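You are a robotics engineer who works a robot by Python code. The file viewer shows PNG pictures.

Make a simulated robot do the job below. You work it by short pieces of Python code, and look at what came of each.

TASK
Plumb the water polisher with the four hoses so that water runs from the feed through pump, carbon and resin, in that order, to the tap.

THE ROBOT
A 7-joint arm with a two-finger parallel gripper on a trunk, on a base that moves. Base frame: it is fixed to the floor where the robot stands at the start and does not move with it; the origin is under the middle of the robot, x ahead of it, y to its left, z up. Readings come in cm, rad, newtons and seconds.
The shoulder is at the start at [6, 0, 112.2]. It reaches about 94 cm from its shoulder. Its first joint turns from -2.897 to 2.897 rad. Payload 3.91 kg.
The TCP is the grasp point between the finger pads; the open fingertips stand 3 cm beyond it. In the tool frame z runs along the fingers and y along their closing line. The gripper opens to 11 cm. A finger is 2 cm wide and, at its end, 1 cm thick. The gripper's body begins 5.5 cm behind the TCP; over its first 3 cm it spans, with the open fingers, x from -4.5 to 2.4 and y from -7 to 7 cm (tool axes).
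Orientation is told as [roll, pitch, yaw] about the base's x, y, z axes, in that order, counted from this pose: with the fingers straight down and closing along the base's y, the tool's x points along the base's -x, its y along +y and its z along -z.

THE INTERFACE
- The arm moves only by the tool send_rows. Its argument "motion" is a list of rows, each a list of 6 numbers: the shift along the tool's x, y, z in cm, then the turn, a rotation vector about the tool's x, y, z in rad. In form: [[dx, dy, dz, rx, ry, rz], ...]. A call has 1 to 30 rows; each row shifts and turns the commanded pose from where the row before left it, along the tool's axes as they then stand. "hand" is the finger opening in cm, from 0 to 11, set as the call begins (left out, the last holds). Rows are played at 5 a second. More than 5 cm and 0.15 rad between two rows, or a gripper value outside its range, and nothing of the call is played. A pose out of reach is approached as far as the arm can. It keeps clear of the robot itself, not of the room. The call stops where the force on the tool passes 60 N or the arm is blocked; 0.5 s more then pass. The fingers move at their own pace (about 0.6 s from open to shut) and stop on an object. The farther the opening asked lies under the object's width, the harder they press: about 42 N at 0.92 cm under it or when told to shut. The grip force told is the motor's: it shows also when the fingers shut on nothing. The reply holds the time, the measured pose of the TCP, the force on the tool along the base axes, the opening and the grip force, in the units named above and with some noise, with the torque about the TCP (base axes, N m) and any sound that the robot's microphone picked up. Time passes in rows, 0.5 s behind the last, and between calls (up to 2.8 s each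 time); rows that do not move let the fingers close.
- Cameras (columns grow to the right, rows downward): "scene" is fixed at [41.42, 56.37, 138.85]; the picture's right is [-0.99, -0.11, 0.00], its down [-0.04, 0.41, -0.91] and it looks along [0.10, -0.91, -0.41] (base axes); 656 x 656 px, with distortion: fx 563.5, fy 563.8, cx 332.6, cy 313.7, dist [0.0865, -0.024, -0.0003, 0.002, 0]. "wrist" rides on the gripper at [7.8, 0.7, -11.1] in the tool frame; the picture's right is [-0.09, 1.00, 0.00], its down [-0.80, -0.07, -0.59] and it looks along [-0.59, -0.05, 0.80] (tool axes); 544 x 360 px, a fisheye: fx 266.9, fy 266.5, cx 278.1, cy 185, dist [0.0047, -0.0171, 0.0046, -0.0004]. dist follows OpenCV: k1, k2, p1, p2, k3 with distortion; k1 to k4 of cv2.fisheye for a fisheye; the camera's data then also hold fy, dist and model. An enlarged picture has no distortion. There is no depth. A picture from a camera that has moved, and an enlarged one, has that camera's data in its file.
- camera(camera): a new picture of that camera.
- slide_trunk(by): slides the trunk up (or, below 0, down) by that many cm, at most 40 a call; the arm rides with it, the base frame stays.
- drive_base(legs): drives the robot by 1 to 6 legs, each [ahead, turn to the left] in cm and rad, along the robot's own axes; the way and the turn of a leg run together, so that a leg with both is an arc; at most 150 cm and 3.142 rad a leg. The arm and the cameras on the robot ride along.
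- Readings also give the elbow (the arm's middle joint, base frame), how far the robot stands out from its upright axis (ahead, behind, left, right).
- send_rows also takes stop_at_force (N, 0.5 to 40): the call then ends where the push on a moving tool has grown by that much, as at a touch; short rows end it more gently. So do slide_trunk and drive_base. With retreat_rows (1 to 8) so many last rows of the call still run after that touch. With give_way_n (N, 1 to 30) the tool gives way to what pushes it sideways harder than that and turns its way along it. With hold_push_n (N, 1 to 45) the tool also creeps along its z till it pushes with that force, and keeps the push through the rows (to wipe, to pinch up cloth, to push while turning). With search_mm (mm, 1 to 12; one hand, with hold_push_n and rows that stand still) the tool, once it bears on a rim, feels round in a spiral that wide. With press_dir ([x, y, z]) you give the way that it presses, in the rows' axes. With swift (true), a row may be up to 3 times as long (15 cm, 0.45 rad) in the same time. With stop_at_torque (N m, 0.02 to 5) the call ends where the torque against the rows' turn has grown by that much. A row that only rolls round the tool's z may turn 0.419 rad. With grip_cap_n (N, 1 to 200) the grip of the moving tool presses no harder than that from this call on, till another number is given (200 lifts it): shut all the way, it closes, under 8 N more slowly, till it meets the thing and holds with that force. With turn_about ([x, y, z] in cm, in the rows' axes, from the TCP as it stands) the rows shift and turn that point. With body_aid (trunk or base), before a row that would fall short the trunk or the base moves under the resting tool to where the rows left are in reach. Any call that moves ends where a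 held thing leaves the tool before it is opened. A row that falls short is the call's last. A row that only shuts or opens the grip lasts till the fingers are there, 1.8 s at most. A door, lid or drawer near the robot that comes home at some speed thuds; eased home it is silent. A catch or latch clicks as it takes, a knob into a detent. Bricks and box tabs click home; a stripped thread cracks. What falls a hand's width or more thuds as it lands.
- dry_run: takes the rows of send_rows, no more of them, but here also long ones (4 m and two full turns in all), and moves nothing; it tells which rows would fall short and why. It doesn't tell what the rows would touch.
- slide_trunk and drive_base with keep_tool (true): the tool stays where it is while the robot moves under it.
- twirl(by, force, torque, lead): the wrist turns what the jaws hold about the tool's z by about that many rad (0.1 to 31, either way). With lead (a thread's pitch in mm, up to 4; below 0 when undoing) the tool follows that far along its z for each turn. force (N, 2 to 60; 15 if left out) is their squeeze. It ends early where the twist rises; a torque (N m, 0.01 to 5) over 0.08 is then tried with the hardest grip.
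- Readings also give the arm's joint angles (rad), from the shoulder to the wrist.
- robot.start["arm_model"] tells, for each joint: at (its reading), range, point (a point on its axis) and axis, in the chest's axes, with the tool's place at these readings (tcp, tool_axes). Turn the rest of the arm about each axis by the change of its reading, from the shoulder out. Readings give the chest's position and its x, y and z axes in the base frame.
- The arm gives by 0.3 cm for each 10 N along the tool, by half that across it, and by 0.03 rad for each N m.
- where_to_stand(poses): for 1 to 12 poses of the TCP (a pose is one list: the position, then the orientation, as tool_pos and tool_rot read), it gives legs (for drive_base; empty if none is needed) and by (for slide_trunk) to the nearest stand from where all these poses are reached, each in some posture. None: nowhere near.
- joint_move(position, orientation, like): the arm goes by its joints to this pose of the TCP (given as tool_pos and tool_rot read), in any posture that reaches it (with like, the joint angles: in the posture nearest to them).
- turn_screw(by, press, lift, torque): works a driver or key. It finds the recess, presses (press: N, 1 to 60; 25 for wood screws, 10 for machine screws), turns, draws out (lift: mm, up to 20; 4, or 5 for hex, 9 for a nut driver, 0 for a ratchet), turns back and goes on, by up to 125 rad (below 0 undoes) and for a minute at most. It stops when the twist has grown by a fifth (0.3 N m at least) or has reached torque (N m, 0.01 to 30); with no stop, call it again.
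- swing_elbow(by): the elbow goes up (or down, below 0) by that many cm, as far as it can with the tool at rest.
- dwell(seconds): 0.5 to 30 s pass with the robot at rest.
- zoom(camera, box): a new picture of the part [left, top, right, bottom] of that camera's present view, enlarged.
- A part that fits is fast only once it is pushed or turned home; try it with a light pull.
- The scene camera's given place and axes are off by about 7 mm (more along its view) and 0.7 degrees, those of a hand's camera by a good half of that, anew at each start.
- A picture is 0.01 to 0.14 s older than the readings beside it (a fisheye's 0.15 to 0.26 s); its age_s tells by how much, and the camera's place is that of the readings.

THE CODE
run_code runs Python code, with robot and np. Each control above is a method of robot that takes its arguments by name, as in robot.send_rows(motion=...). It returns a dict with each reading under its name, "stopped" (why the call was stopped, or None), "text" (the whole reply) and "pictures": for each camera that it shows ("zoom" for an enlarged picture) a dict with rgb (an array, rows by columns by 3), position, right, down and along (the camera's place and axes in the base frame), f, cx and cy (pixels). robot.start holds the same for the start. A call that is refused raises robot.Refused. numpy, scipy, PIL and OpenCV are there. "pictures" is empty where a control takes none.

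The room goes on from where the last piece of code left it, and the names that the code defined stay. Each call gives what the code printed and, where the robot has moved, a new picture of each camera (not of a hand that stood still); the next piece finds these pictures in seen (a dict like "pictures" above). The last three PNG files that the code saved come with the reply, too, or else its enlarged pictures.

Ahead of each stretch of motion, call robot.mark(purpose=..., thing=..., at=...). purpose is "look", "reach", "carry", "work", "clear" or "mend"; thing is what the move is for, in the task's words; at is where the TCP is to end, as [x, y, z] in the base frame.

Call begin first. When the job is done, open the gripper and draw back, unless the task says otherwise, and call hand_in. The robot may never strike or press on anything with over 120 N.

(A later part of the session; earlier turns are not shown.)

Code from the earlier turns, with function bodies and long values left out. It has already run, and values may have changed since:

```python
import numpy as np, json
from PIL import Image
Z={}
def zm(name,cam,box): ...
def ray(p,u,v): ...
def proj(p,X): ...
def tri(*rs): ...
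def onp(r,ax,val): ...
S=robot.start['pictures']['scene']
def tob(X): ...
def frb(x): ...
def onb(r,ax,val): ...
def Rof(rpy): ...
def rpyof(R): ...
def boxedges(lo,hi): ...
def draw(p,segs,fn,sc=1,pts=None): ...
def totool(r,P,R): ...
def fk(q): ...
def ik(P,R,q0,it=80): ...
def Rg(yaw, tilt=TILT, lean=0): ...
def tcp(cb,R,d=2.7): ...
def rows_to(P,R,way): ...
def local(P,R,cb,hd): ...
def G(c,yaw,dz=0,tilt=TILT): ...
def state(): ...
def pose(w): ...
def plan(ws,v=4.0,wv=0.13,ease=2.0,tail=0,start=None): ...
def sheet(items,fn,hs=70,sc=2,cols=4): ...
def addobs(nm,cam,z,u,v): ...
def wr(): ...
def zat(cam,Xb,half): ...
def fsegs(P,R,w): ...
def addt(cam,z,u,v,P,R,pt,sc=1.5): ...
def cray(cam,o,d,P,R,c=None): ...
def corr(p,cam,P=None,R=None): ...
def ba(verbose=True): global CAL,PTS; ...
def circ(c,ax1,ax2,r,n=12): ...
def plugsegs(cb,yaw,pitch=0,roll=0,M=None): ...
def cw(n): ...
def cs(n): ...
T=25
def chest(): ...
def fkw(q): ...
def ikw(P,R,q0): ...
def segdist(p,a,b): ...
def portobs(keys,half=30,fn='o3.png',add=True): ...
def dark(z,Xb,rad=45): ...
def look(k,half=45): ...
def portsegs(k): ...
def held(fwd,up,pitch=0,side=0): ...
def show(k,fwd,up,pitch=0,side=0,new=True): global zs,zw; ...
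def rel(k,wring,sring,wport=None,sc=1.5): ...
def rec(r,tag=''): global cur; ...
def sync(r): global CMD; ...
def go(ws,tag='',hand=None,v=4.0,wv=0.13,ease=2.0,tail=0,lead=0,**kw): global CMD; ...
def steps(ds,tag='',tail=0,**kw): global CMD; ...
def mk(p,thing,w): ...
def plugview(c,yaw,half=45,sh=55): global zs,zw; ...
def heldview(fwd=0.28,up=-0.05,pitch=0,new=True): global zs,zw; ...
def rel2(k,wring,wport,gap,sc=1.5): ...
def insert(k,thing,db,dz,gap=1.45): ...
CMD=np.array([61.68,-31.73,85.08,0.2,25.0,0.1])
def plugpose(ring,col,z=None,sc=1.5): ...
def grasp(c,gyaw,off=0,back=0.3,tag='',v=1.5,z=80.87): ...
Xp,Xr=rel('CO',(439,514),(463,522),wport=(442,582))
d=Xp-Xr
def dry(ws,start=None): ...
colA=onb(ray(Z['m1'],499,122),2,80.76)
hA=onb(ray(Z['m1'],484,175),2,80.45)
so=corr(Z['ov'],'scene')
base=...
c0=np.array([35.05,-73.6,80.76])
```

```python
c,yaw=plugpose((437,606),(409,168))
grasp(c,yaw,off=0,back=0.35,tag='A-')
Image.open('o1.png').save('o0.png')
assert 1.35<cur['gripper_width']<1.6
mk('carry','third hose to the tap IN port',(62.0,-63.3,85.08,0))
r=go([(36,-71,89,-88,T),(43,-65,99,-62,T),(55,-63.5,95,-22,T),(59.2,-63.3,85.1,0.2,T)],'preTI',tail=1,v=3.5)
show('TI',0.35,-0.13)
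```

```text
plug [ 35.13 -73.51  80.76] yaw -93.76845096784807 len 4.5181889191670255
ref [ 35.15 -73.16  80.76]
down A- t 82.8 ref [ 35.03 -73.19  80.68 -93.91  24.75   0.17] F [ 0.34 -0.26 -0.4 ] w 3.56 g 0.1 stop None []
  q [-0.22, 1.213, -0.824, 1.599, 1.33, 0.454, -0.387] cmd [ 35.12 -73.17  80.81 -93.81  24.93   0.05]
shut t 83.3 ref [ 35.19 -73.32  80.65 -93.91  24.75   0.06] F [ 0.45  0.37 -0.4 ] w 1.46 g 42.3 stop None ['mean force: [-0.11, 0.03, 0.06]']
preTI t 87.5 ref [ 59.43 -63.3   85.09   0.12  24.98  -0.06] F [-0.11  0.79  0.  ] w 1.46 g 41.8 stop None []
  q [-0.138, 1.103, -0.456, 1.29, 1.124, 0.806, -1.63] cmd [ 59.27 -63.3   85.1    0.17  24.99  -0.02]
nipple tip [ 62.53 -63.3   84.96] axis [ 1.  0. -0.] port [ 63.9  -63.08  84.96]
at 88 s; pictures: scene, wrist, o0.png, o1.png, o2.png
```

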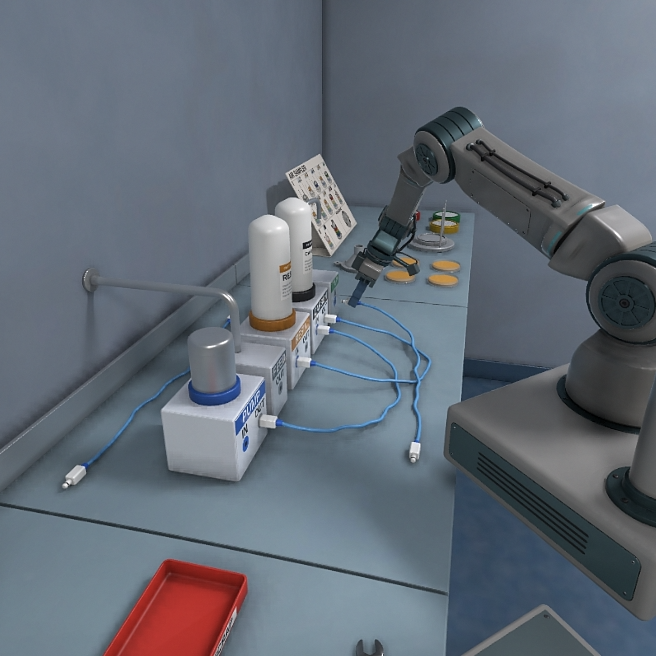

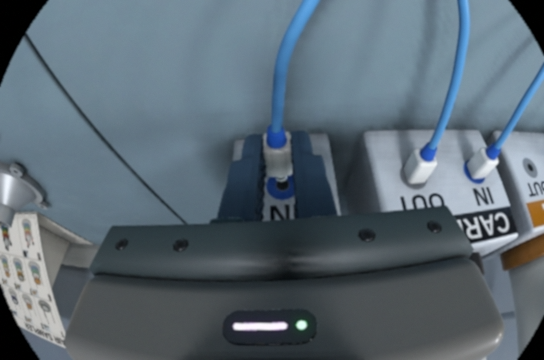

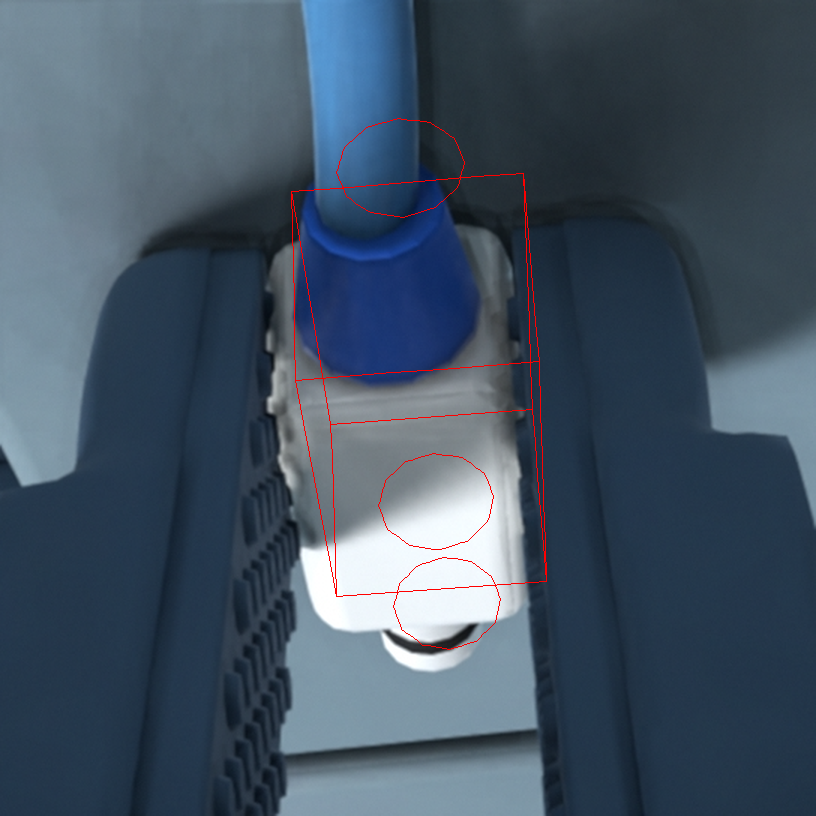

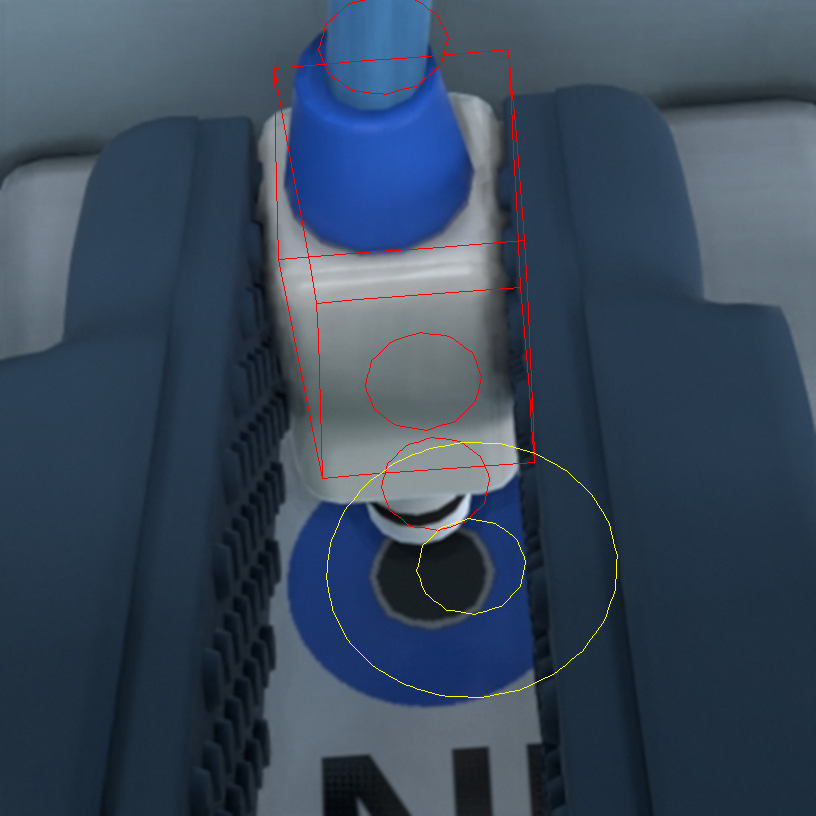

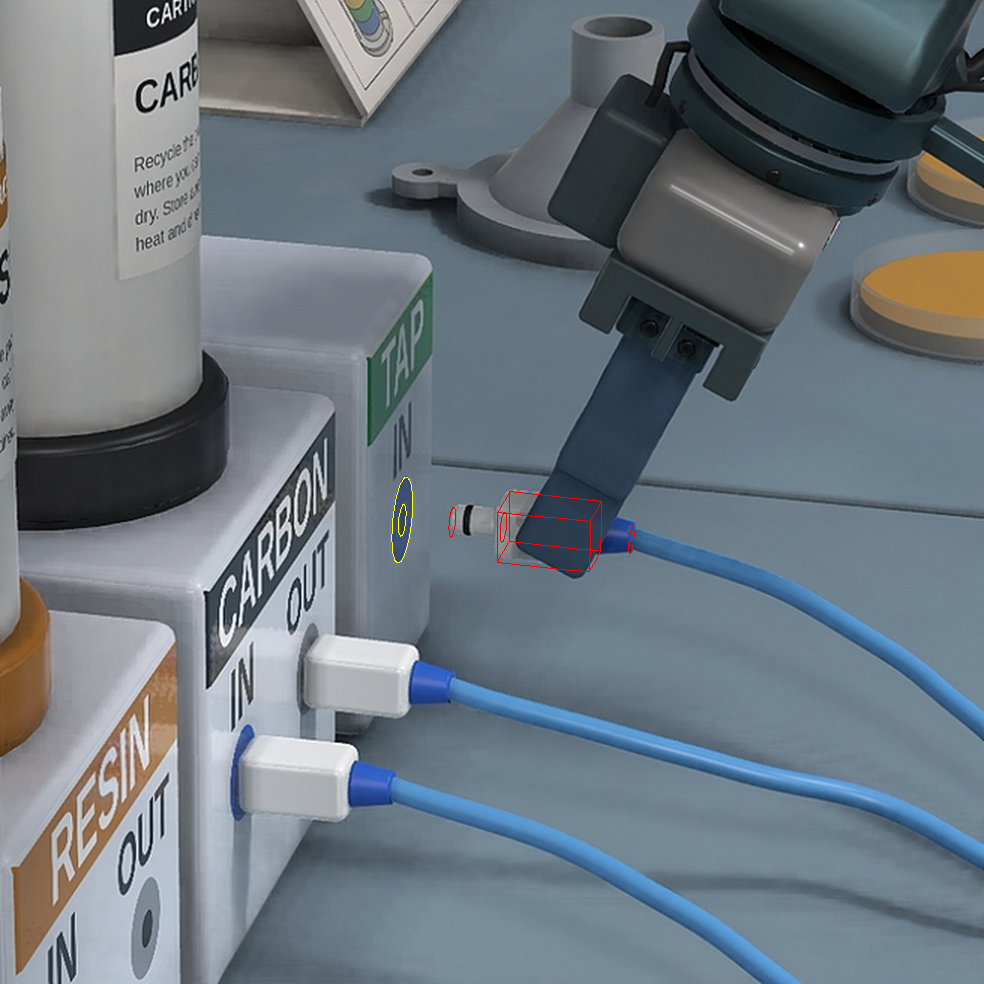

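```python
Xp,Xr=rel('TI',(419,519),(467,520),wport=(432,574))
d=Xp-Xr;print(d)
if abs(d[1])<0.4 and abs(d[2])<0.35:
    ok=insert('TI','third hose into the tap IN port',d[1],d[2],gap=d[0]-0.5)
    CMD[:3]=0.5*(CMD[:3]+state()[0][:3]-[0.3,0,0]);CMD[3:]=[0.2,25,0]
    Z['ov']=robot.zoom(camera='scene',box=[270,270,470,470])['pictures']['zoom']
    Z['m1']=corr(robot.zoom(camera='scene',box=[350,365,460,475])['pictures']['zoom'],'scene')
```

```text
port px 431.75 573.75 port [ 64.01 -63.4   84.88] [0.06, 0.06] ring [ 62.16 -63.42  85.04] [0.02, 0.02] port-ring [ 1.85  0.02 -0.15] ring-ref [ 2.72 -0.12 -0.05]
[ 1.85  0.02 -0.15]
push TI t 90.0 ref [ 61.95 -63.4   84.96   0.    24.12  -0.11] F [-17.1    3.19   0.6 ] w 1.46 g 42.0 stop None ['heard: snap']
  M [0.05 0.25 0.13] cmd [ 62.92 -63.28  84.94   0.17  24.99  -0.02]
pull TI t 91.2 ref [ 61.95 -63.38  84.93   0.    24.92  -0.29] F [ 4.52 -2.   -2.8 ] w 1.46 g 42.2 stop None ['mean force: [3.12, -3.57, -2.72]']
  M [-0.09  0.01 -0.14] cmd [ 61.75 -63.28  84.94   0.17  24.99  -0.02]
at 91 s; pictures: scene, wrist, 216_zoom.png, 217_zoom.png
```

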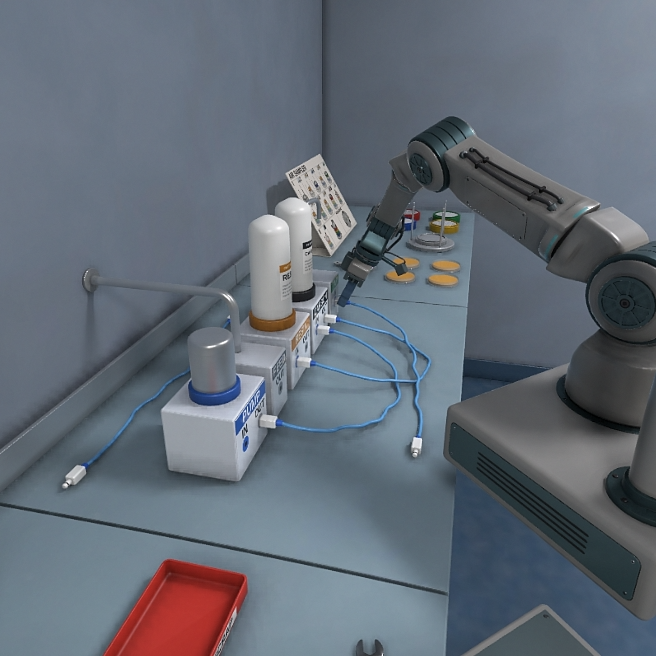

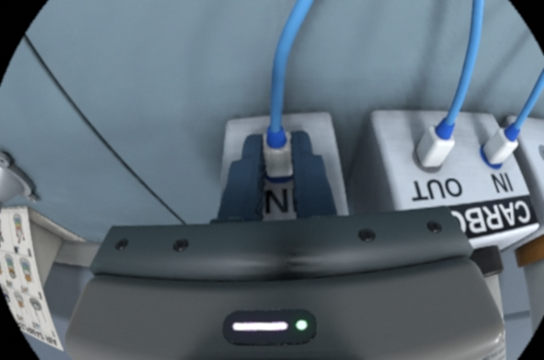

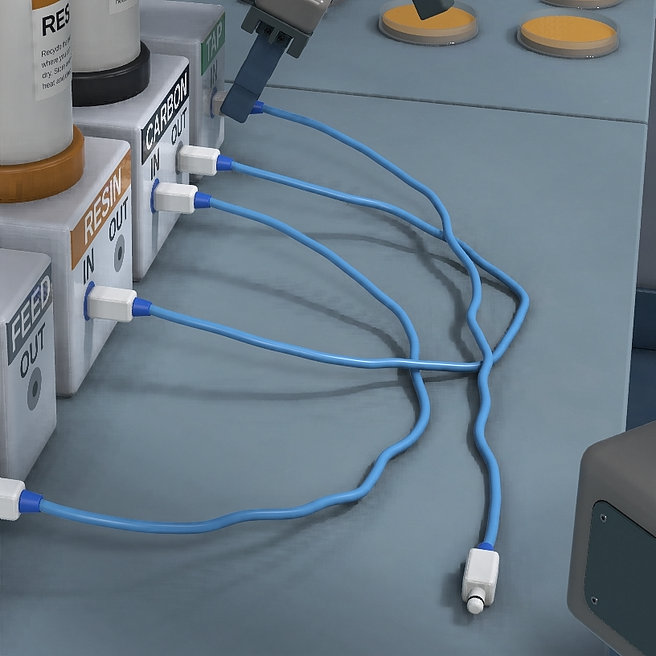

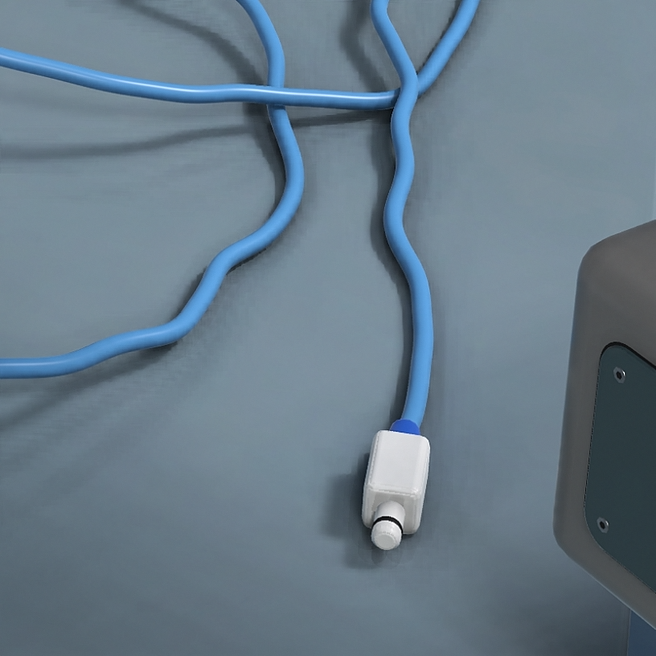

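```python
tp=onb(ray(Z['m1'],385,539),2,80.76);cl=onb(ray(Z['m1'],406,428),2,80.76);d=tp-cl;yaw=np.degrees(np.arctan2(d[1],d[0]));c0=cl+d/np.linalg.norm(d)*2.3;print(tp,cl,yaw,c0)
mk('clear','third hose at the tap IN port',(60.0,-63.2,88.3,0))
r=go([(60.0,-63.2,88.3,1,T)],'off',hand=3.6,lead=2,v=2.0,ease=1.0)
gy=yaw-2
ws=[(54,-47,92,20,T),(45.5,-29,91,55,T),(c0[0],c0[1]-1.0,84,gy,T)]
rows,_=plan(ws+[(c0[0],c0[1]-0.3,80.87,gy,T)],start=CMD);print(len(rows),robot.dry_run(motion=rows)['text'])
mk('reach','third hose (resin to tap), free plug',(c0[0],c0[1],80.85,gy))
r=go(ws,'preA+',tail=1)
plugview(c0,yaw)
```

```text
[ 38.37 -13.67  80.76] [ 38.36 -18.81  80.76] 89.92227670859165 [ 38.36 -16.51  80.76]
off t 93.8 ref [ 60.22 -63.09  88.36   1.09  24.98  -0.34] F [0.23 1.24 0.3 ] w 3.56 g 0.0 stop None []
  q [-0.147, 1.054, -0.459, 1.283, 1.066, 0.84, -1.583] cmd [ 60.07 -63.17  88.32   1.03  24.99  -0.1 ]
17 every row is in reach
preA+ t 97.8 ref [ 38.55 -17.58  84.3   87.55  24.98   0.23] F [ 0.13 -0.18 -0.1 ] w 3.56 g 0.0 stop None []
  q [-0.201, 0.653, 0.14, 2.478, 1.009, 0.37, -3.0] cmd [ 38.42 -17.53  84.09  87.81  24.99   0.07]
at 98 s; pictures: scene, wrist, o1.png, o2.png
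```

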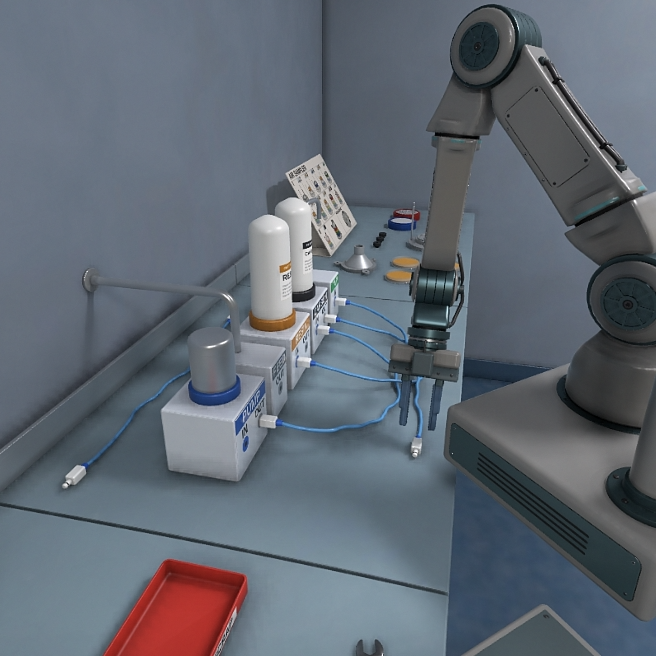

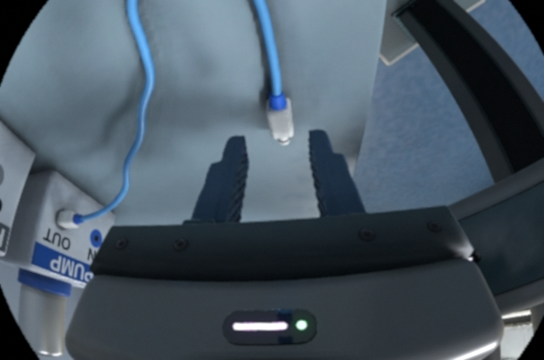

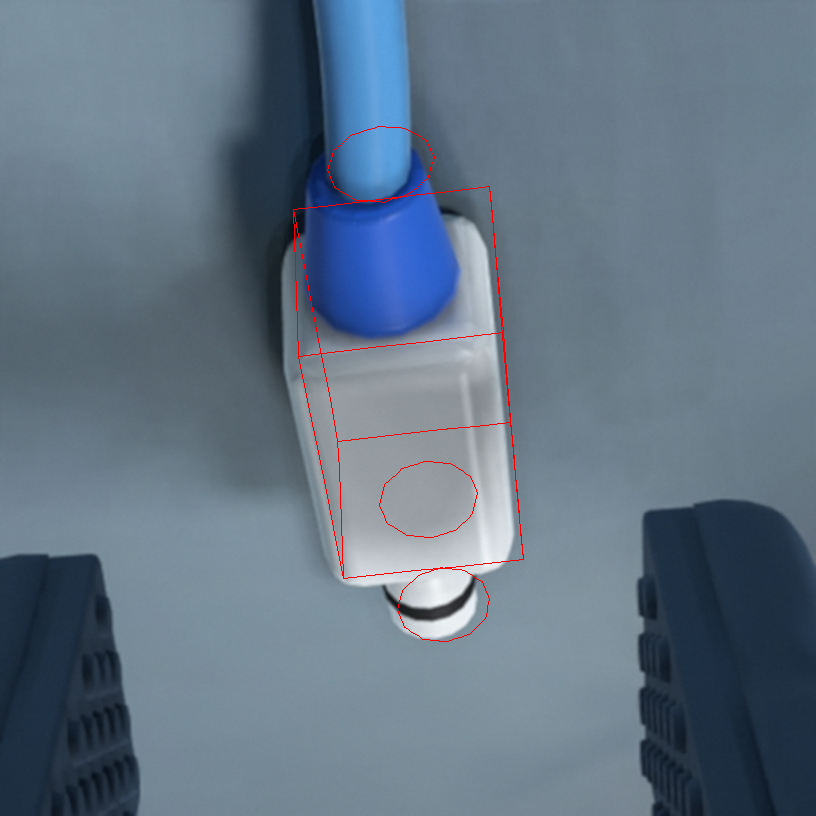

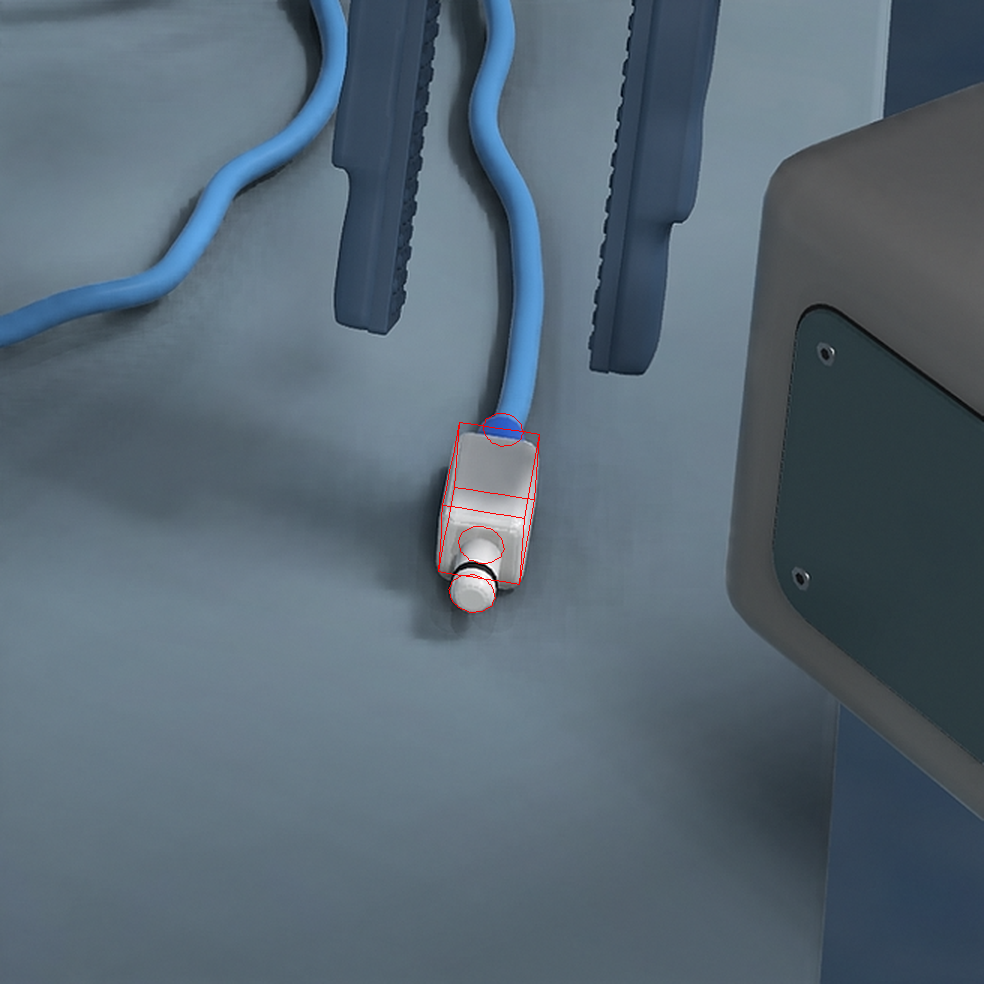

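```python
c,yaw=plugpose((431,612),(368,178))
grasp(c,87,off=0,back=0.35,tag='A+')
Image.open('o1.png').save('o0.png')
assert 1.35<cur['gripper_width']<1.6
mk('carry','third hose to the resin OUT port',(62.0,-38.15,85.08,0))
r=go([(41,-17.5,88,79,T),(50.5,-23,92.5,52,T),(57,-34,90.5,18,T),(59.15,-38.15,85.08,0.2,T)],'preRO',tail=1,v=3.5)
show('RO',0.35,-0.13)
```

```text
plug [ 38.47 -16.46  80.76] yaw 90.04147441929935 len 4.472366937954434
ref [ 38.45 -16.81  80.76]
down A+ t 99.8 ref [ 38.62 -16.77  80.9   87.03  25.1    0.23] F [-0.52  0.13  0.1 ] w 3.56 g 0.1 stop None []
  q [-0.026, 0.798, 0.342, 2.461, 0.949, 0.185, -2.967] cmd [ 38.5  -16.8   80.88  87.01  25.03   0.07]
shut t 100.3 ref [ 38.62 -16.77  80.9   87.03  25.04   0.29] F [-0.68 -0.9   0.4 ] w 1.48 g 41.5 stop None ['mean force: [0.06, -0.11, 0.13]']
preRO t 103.7 ref [ 59.12 -38.02  85.06   0.12  24.87   0.34] F [-0.52  0.13 -0.1 ] w 1.45 g 41.8 stop None []
  q [-0.026, 0.771, 0.237, 2.002, 1.267, 0.091, -1.869] cmd [ 59.14 -38.11  85.07   0.17  24.96   0.1 ]
nipple tip [ 62.22 -38.    84.92] axis [ 1.  0. -0.] port [ 63.85 -37.98  84.96]
at 104 s; pictures: scene, wrist, o0.png, o1.png, o2.png
```

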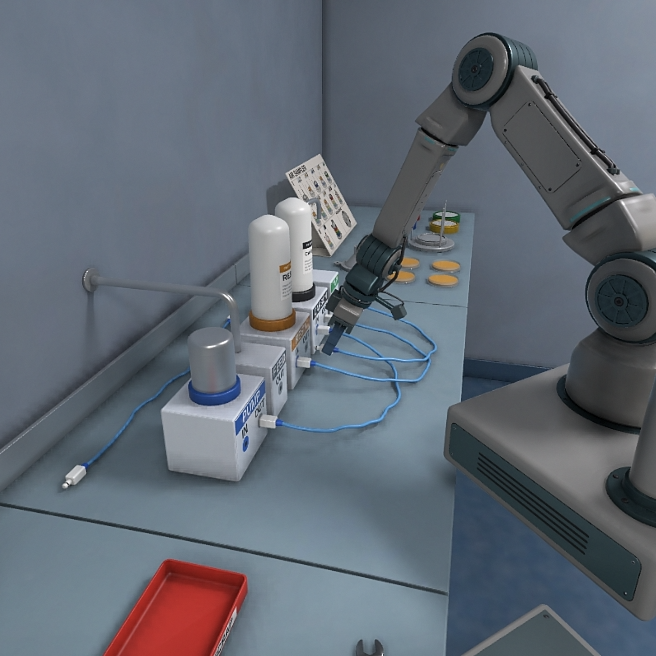

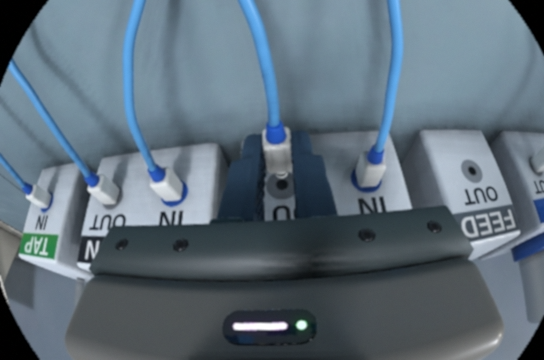

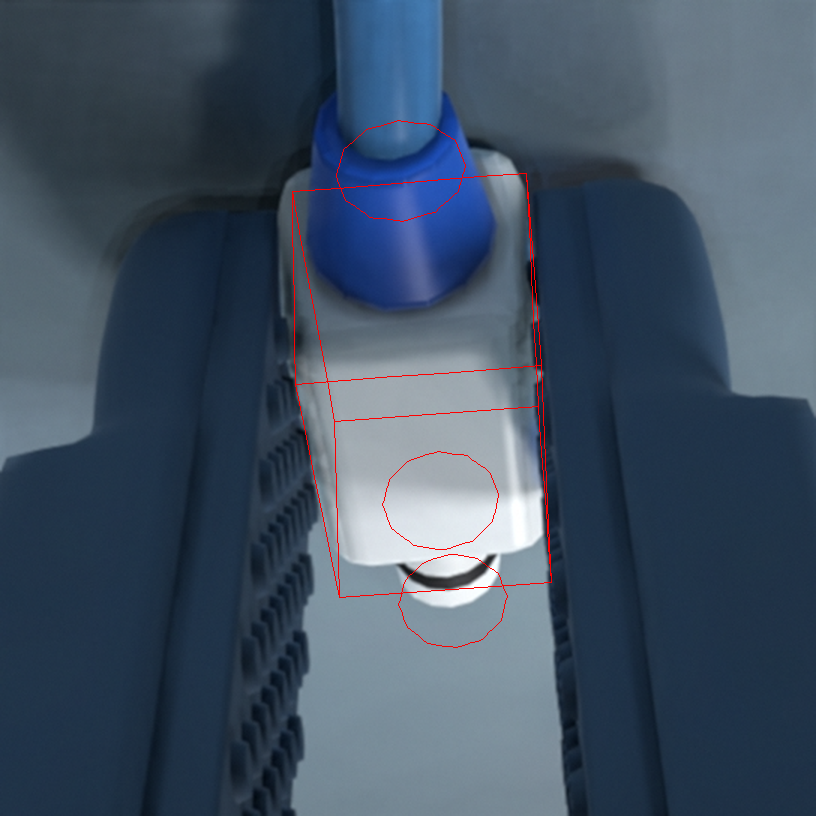

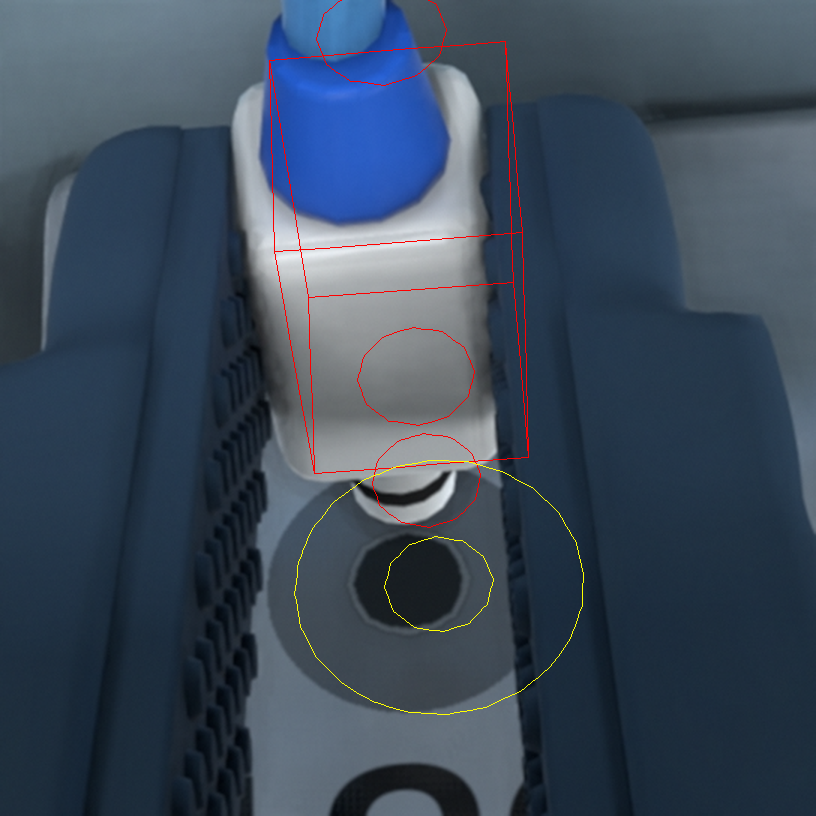

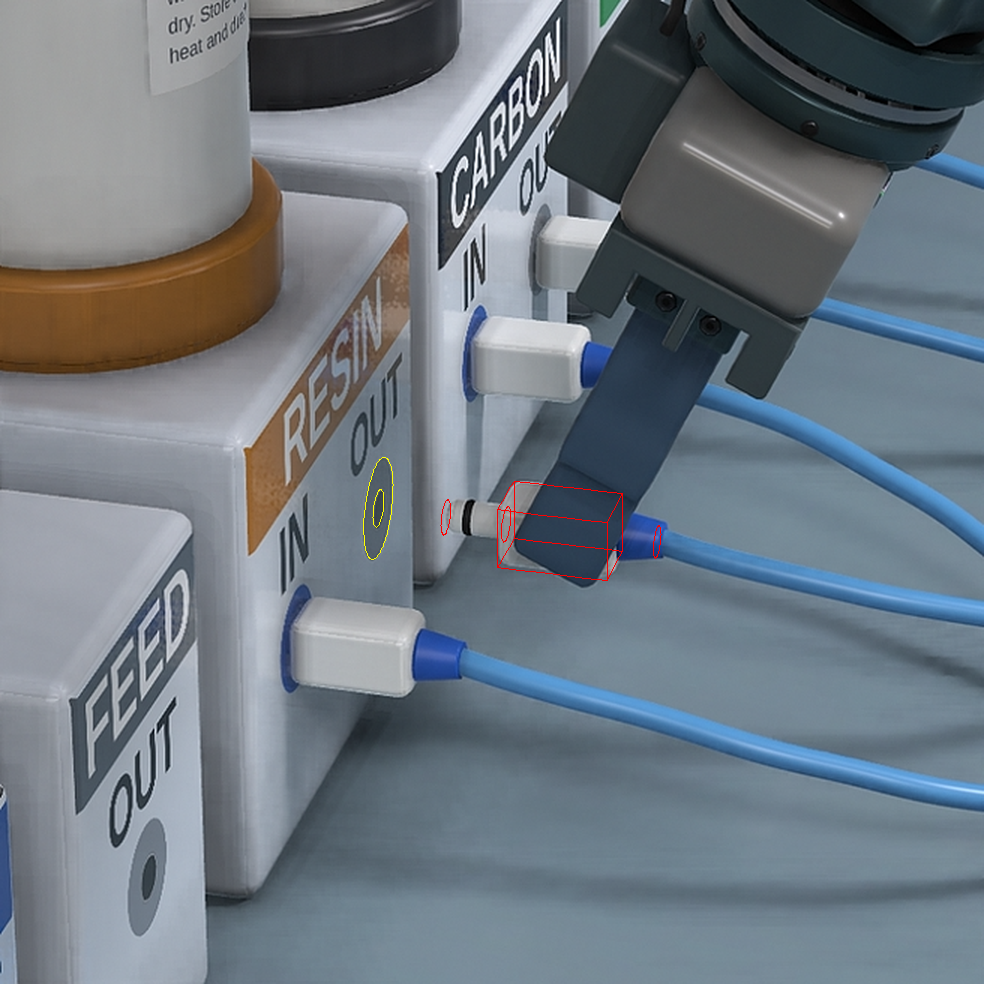

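```python
Xp,Xr=rel('RO',(403,499),(468,518),wport=(408,581))
d=Xp-Xr;print(d)
if abs(d[1])<0.4 and abs(d[2])<0.35:
    ok=insert('RO','third hose into the resin OUT port',d[1],d[2],gap=d[0]-0.5)
    CMD[:3]=0.5*(CMD[:3]+state()[0][:3]-[0.3,0,0]);CMD[3:]=[0.2,25,0]
    print(cur['text'])
    Z['ov']=robot.zoom(camera='scene',box=[260,260,460,460])['pictures']['zoom']
    Z['m1']=corr(robot.zoom(camera='scene',box=[0,230,400,630])['pictures']['zoom'],'scene')
```

```text
port px 407.75 580.75 port [ 63.93 -38.23  84.84] [0.02, 0.02] ring [ 61.75 -38.17  84.91] [0.02, 0.02] port-ring [ 2.18 -0.05 -0.07] ring-ref [ 2.62 -0.16 -0.15]
[ 2.18 -0.05 -0.07]
push RO t 107.1 ref [ 62.11 -37.99  85.1    0.06  24.52   0.06] F [-5.75  1.43  1.8 ] w 1.45 g 41.9 stop stopped in row 11: the force on the tool changed by as much as was asked; the commanded pose now lies on the row's line, as far along as the tool got ['heard: snap']
  M [0.04 0.04 0.01] cmd [ 62.11 -37.99  85.1    0.06  24.52   0.06]
pull RO t 108.2 ref [ 62.11 -38.    85.07   0.23  25.27   0.11] F [ 5.51  1.06 -0.7 ] w 1.45 g 41.6 stop None ['mean force: [6.97, 0.25, -1.09]']
  M [ 0.   -0.1   0.04] cmd [ 61.53 -37.99  85.1    0.06  24.52   0.06]
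time: 108.2
tool_pos: [55.19, -45.98, 87.51]
tool_rot: [0.002, -0.441, -0.133]
wrist_force: [5.6, 0.3, -0.7]
mean force: [6.97, 0.25, -1.09]
moment: [-0.01, -0.1, 0.04]
gripper_width: 1.45
grasp_force: 41.6
joint angles: [-0.161, 0.792, 0.115, 1.918, 1.211, 0.159, -1.738]
elbow: [30.71, -35.54, 135.91]
joints allow a turn about the tool's z of: [4.887, -3.665]
trunk travel left (down, up): [-56.6, 4.4]
robot x, y, heading: [5.14, -10.63, -0.92]
stands out: [62.3, 25.5, 25.8, 25.8]
chest position: [5.32, -10.58, 111.97]
chest axes: [[0.6053, -0.796, -0.0005], [0.796, 0.6053, -0.0007], [0.0008, 0.0, 1.0]]
at 108 s; pictures: scene, wrist, 242_zoom.png, 243_zoom.png
```

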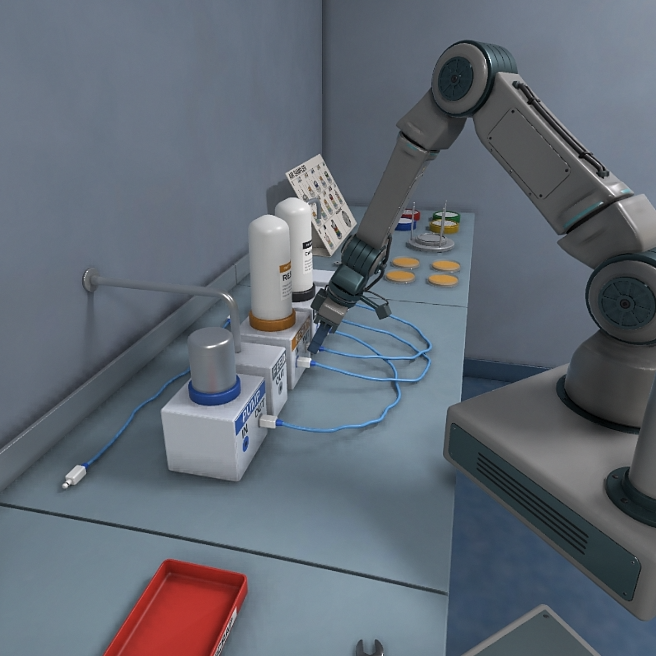

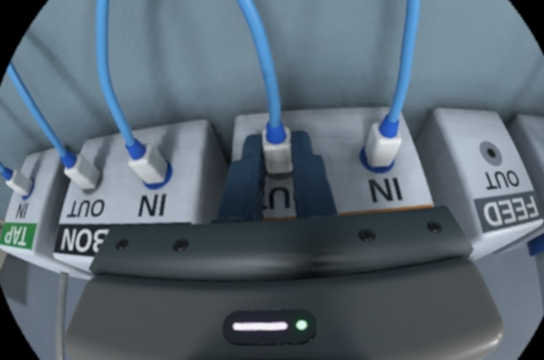

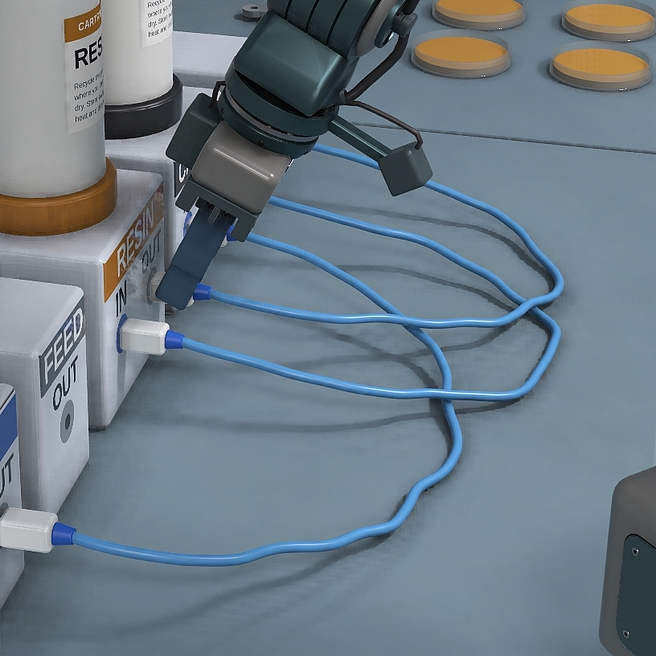

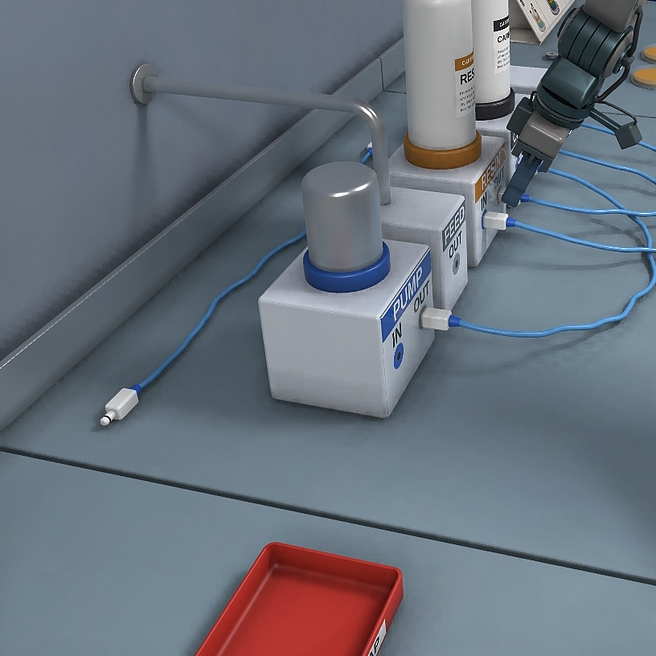

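```python
zu=corr(Z['u'],'scene');zm1=Z['m1']
print('pump cyl top centre',onb(ray(zu,222,334),1,-7.8),'edges',onb(ray(zu,173,345),1,-7.8),onb(ray(zu,271,340),1,-7.8))
print('pump back',onb(ray(zu,134,614),2,80),onb(ray(zu,119,488),1,-1.4))
print('pipe',[onb(ray(zm1,*p),1,-21.4) for p in [(145,84),(340,105),(384,200)]])
print('resin top',onb(ray(zu,345,73),1,-34.8))
print('tray',[onb(ray(zm1,*p),2,82) for p in [(270,543),(403,568),(197,655),(385,655)]],'wrench',onb(ray(corr(S,'scene'),369,641),2,80))
zd=corr(Z['d'],'scene');tp=onb(ray(zd,151,509),2,80.76);cl=onb(ray(zd,277,385),2,80.76);d=tp-cl;yD=np.degrees(np.arctan2(d[1],d[0]));cD=cl+d/np.linalg.norm(d)*2.3;print('D+',tp,cl,cD,yD)
hd=tob(chest()[1][:,0]);hd[2]=0;print('heading',hd,'shoulder',tob(chest()[0])+6*hd)
for dd in (11,13,15):
    sh=lambda w:tuple(np.array(w[:3])-dd*hd)+tuple(w[3:])
    ws=[(59.5,-38,90,0),(62,-15,105,30),(72,4,106,60),(cD[0],cD[1]-0.5,92,80),(cD[0],cD[1]-0.3,80.87,80),(87,7,100,70,40),(84,9,125,45,70),(80,9,136,30,80),(62,8,136,25,80),(57,-8,116,12,55),(56,-18,98,5,35),(59.2,-21.4,85.1,0),(62,-21.4,85.1,0),(60,-21.4,89,0),(55,10,85,70),(55,10,80.9,70),(59.2,-4.7,85.1,0),(62,-4.7,85.1,0)]
    print(dd,dry([sh(w) for w in ws]))
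```

```text
pump cyl top centre [ 69.71  -7.8  101.06] edges [73.68 -7.8  99.67] [ 65.96  -7.8  101.06]
pump back [75.78 -1.41 80.  ] [75.51 -1.4  91.24]
pipe [array([ 99.16, -21.4 , 102.43]), array([ 75.99, -21.4 , 102.32]), array([ 71.82, -21.4 ,  91.68])]
resin top [ 69.71 -34.8  113.27]
tray [array([66.17, 15.69, 82.  ]), array([55.51, 15.36, 82.  ]), array([66.22, 25.37, 82.  ]), array([54.03, 22.28, 82.  ])] wrench [39.86 18.56 80.  ]
D+ [88.36  6.   80.76] [88.27  1.03 80.76] [88.31  3.33 80.76] 89.04764168070747
heading [ 0.71 -0.71  0.  ] shoulder [ 10.97 -13.99 111.97]
11 would fall short: row 10, 11, 12, 13, 14, 15 (row 10: joint 4 at its end (1 is at the shoulder); short by 0.9 cm and 0.017 rad; another posture of the arm reaches the last pose; with body_aid the robot looks for a place from which the rows are in reach)
13 would fall short: row 10, 11, 12, 13, 14, 15 (row 10: joint 4 at its end (1 is at the shoulder); short by 1.4 cm and 0.017 rad; another posture of the arm reaches the last pose; with body_aid the robot looks for a place from which the rows are in reach)
15 would fall short: row 10, 11, 12, 13, 14, 15 (row 10: joint 4 at its end (1 is at the shoulder); short by 2.3 cm and 0.035 rad; another posture of the arm reaches the last pose; with body_aid the robot looks for a place from which the rows are in reach)
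at 108 s; pictures: scene, wrist
```

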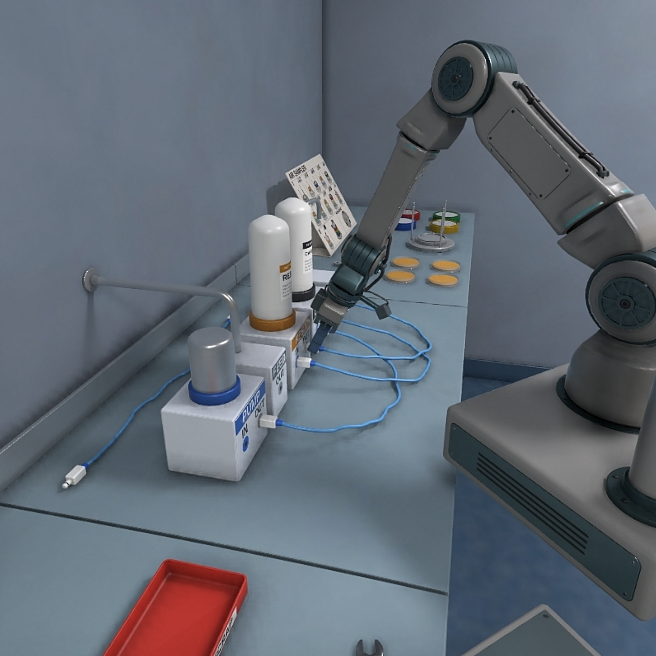

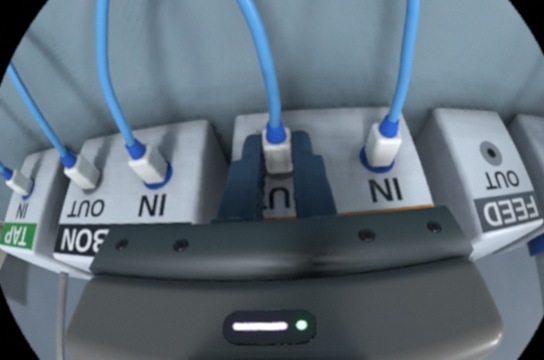

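```python
dd=11
sh=lambda w:tuple(np.array(w[:3])-dd*hd)+tuple(w[3:])
ws=[(59.5,-38,90,0),(62.8,2.2,105,55),(80,5,103,75),(cD[0],cD[1]-0.5,88,82),(cD[0],cD[1]-0.3,80.87,82),(87,7,100,70,40),(84,9,125,45,70),(80,9,136,30,75),(66,9,135,22,55),(61,-4,118,10,30),(58.5,-17,99,3,25),(59.2,-21.4,85.1,0),(62,-21.4,85.1,0),(60,-21.4,89,0),(55,0,90,40),(53,10,85,70),(53,10,80.9,70),(59.2,-4.7,85.1,0),(62,-4.7,85.1,0)]
t_=frb([0,1,0]);msg=dry([sh(w) for w in ws]);print(msg)
mk('clear','third hose at the resin OUT port',(60.0,-38,88.3,0))
r=go([(60.0,-38,88.3,1,T)],'off',hand=4.2,lead=2,v=2.0,ease=1.0)
mk('reach','fourth hose (feed to pump)',(cD[0],cD[1],80.85,82))
r=go([(56,-20,98,22,T),(55,10,105,55,T)],'up')
r=rec(robot.drive_base(legs=[[11,0]]),'drive');CMD=state()[0].copy();print(r['text'])
```

```text
every row is in reach
off t 110.8 ref [ 60.15 -38.39  88.2    0.63  25.21   0.06] F [-0.44 -0.46  0.2 ] w 4.18 g 0.1 stop None []
  q [-0.176, 0.696, 0.065, 1.984, 1.157, 0.215, -1.689] cmd [ 60.04 -38.12  88.27   0.89  25.06   0.02]
up t 114.4 ref [ 54.93   9.83 104.8   55.    24.75  -0.06] F [-0.02  0.91 -0.6 ] w 4.18 g 0.1 stop None []
  q [-1.073, 0.274, 0.119, 2.073, 0.442, 0.464, -0.927] cmd [ 54.98   9.95 104.94  55.    24.93  -0.02]
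drive t 115.8 ref [ 62.86   1.92 104.82  55.    24.75  -0.06] F [ 0.21 -0.78  0.2 ] w 4.18 g 0.0 stop None []
time: 115.8
tool_pos: [61.76, -7.51, 107.27]
tool_rot: [-0.001, -0.432, 0.823]
wrist_force: [0.1, -0.8, 0.2]
moment: [0.03, 0.01, -0.02]
gripper_width: 4.18
grasp_force: 0.0
joint angles: [-1.073, 0.272, 0.119, 2.073, 0.443, 0.464, -0.929]
elbow: [29.15, -21.82, 147.61]
trunk travel left (down, up): [-56.6, 4.4]
robot x, y, heading: [12.0, -19.72, -0.924]
stands out: [27.9, 25.4, 49.4, 25.8]
chest position: [12.14, -19.51, 112.06]
chest axes: [[0.6049, -0.7963, -0.0005], [0.7963, 0.6049, -0.0002], [0.0005, -0.0003, 1.0]]
at 116 s; pictures: scene, wrist
```

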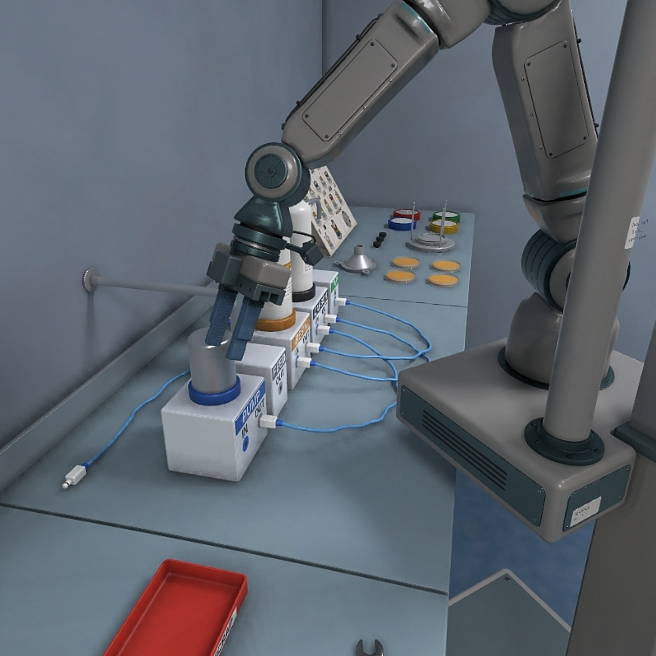

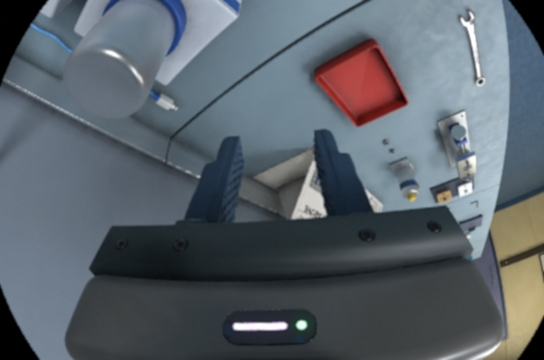

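```python
pw=corr(wr(),'wrist');print('easel',[onb(ray(pw,*p),2,80) for p in [(254,177),(290,219),(312,150)]],'D+',onb(ray(pw,165,101),2,80.76))
def clear(q):
    _,_,pts=fkw(q);e,w=tob(pts[3]),tob(pts[5]);f=tob(pts[4]);L=np.vstack([np.linspace(e,f,8),np.linspace(f,w,25)])
    dr=np.maximum(np.hypot(L[:,0]-69.7,L[:,1]+7.8)-3.9,0);dz=np.maximum(L[:,2]-101.2,0)
    pipe=np.hypot(np.hypot(L[:,1]+21.4,L[:,2]-102.4),np.maximum(72-L[:,0],0))-1
    return e,w,round(np.hypot(dr,dz).min(),1),round(pipe.min(),1)
def predict(ws):
    q=np.array(cur['joint angles']);_,WW=plan(ws,start=CMD)
    for w in WW: q,e=ikw(*pose(w),q)
    print('q',q,'elbow, wrist, axis-to-pump, axis-to-pipe',clear(q),e)
ws=[(78,5,102,72,T),(86.5,3.2,93,81,T),(88.1,2.6,87,82,T)]
predict(ws);predict(ws+[(88.3,3,80.87,82,T)])
r=go(ws,'preD+',tail=1);print(clear(np.array(r['joint angles'])));predict([(88.3,3,80.87,82,T)])
plugview(cD,yD)
```

```text
easel [array([95.29, 33.53, 80.  ]), array([106.09,  62.99,  80.  ]), array([78.07, 33.66, 80.  ])] D+ [87.93  3.26 80.76]
q [-0.93  1.22  0.18  0.86  0.3   0.94 -1.4 ] elbow, wrist, axis-to-pump, axis-to-pipe (array([ 55.46, -15.96, 121.52]), array([ 86.74,  -7.11, 108.03]), np.float64(12.5), np.float64(14.3)) 6.118231571335545e-06
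q [-0.94  1.35  0.18  0.78  0.3   0.9  -1.43] elbow, wrist, axis-to-pump, axis-to-pipe (array([ 56.28, -15.45, 116.82]), array([ 86.94,  -6.71, 101.9 ]), np.float64(7.8), np.float64(12.0)) 7.76827146179354e-06
preD+ t 118.6 ref [88.14  2.78 87.   82.11 25.15 -0.23] F [-0.21  0.07  0.4 ] w 4.18 g 0.1 stop None []
  q [-0.923, 1.229, 0.192, 0.855, 0.29, 0.934, -1.398] cmd [88.11  2.65 87.   82.03 25.05 -0.07]
(array([ 55.48, -16.03, 121.43]), array([ 86.73,  -7.05, 107.95]), np.float64(12.4), np.float64(14.2))
q [-0.93  1.35  0.19  0.77  0.29  0.9  -1.42] elbow, wrist, axis-to-pump, axis-to-pipe (array([ 56.26, -15.52, 116.76]), array([ 86.93,  -6.71, 101.9 ]), np.float64(7.8), np.float64(11.9)) 5.146508011804586e-06
at 119 s; pictures: scene, wrist, o1.png, o2.png
```

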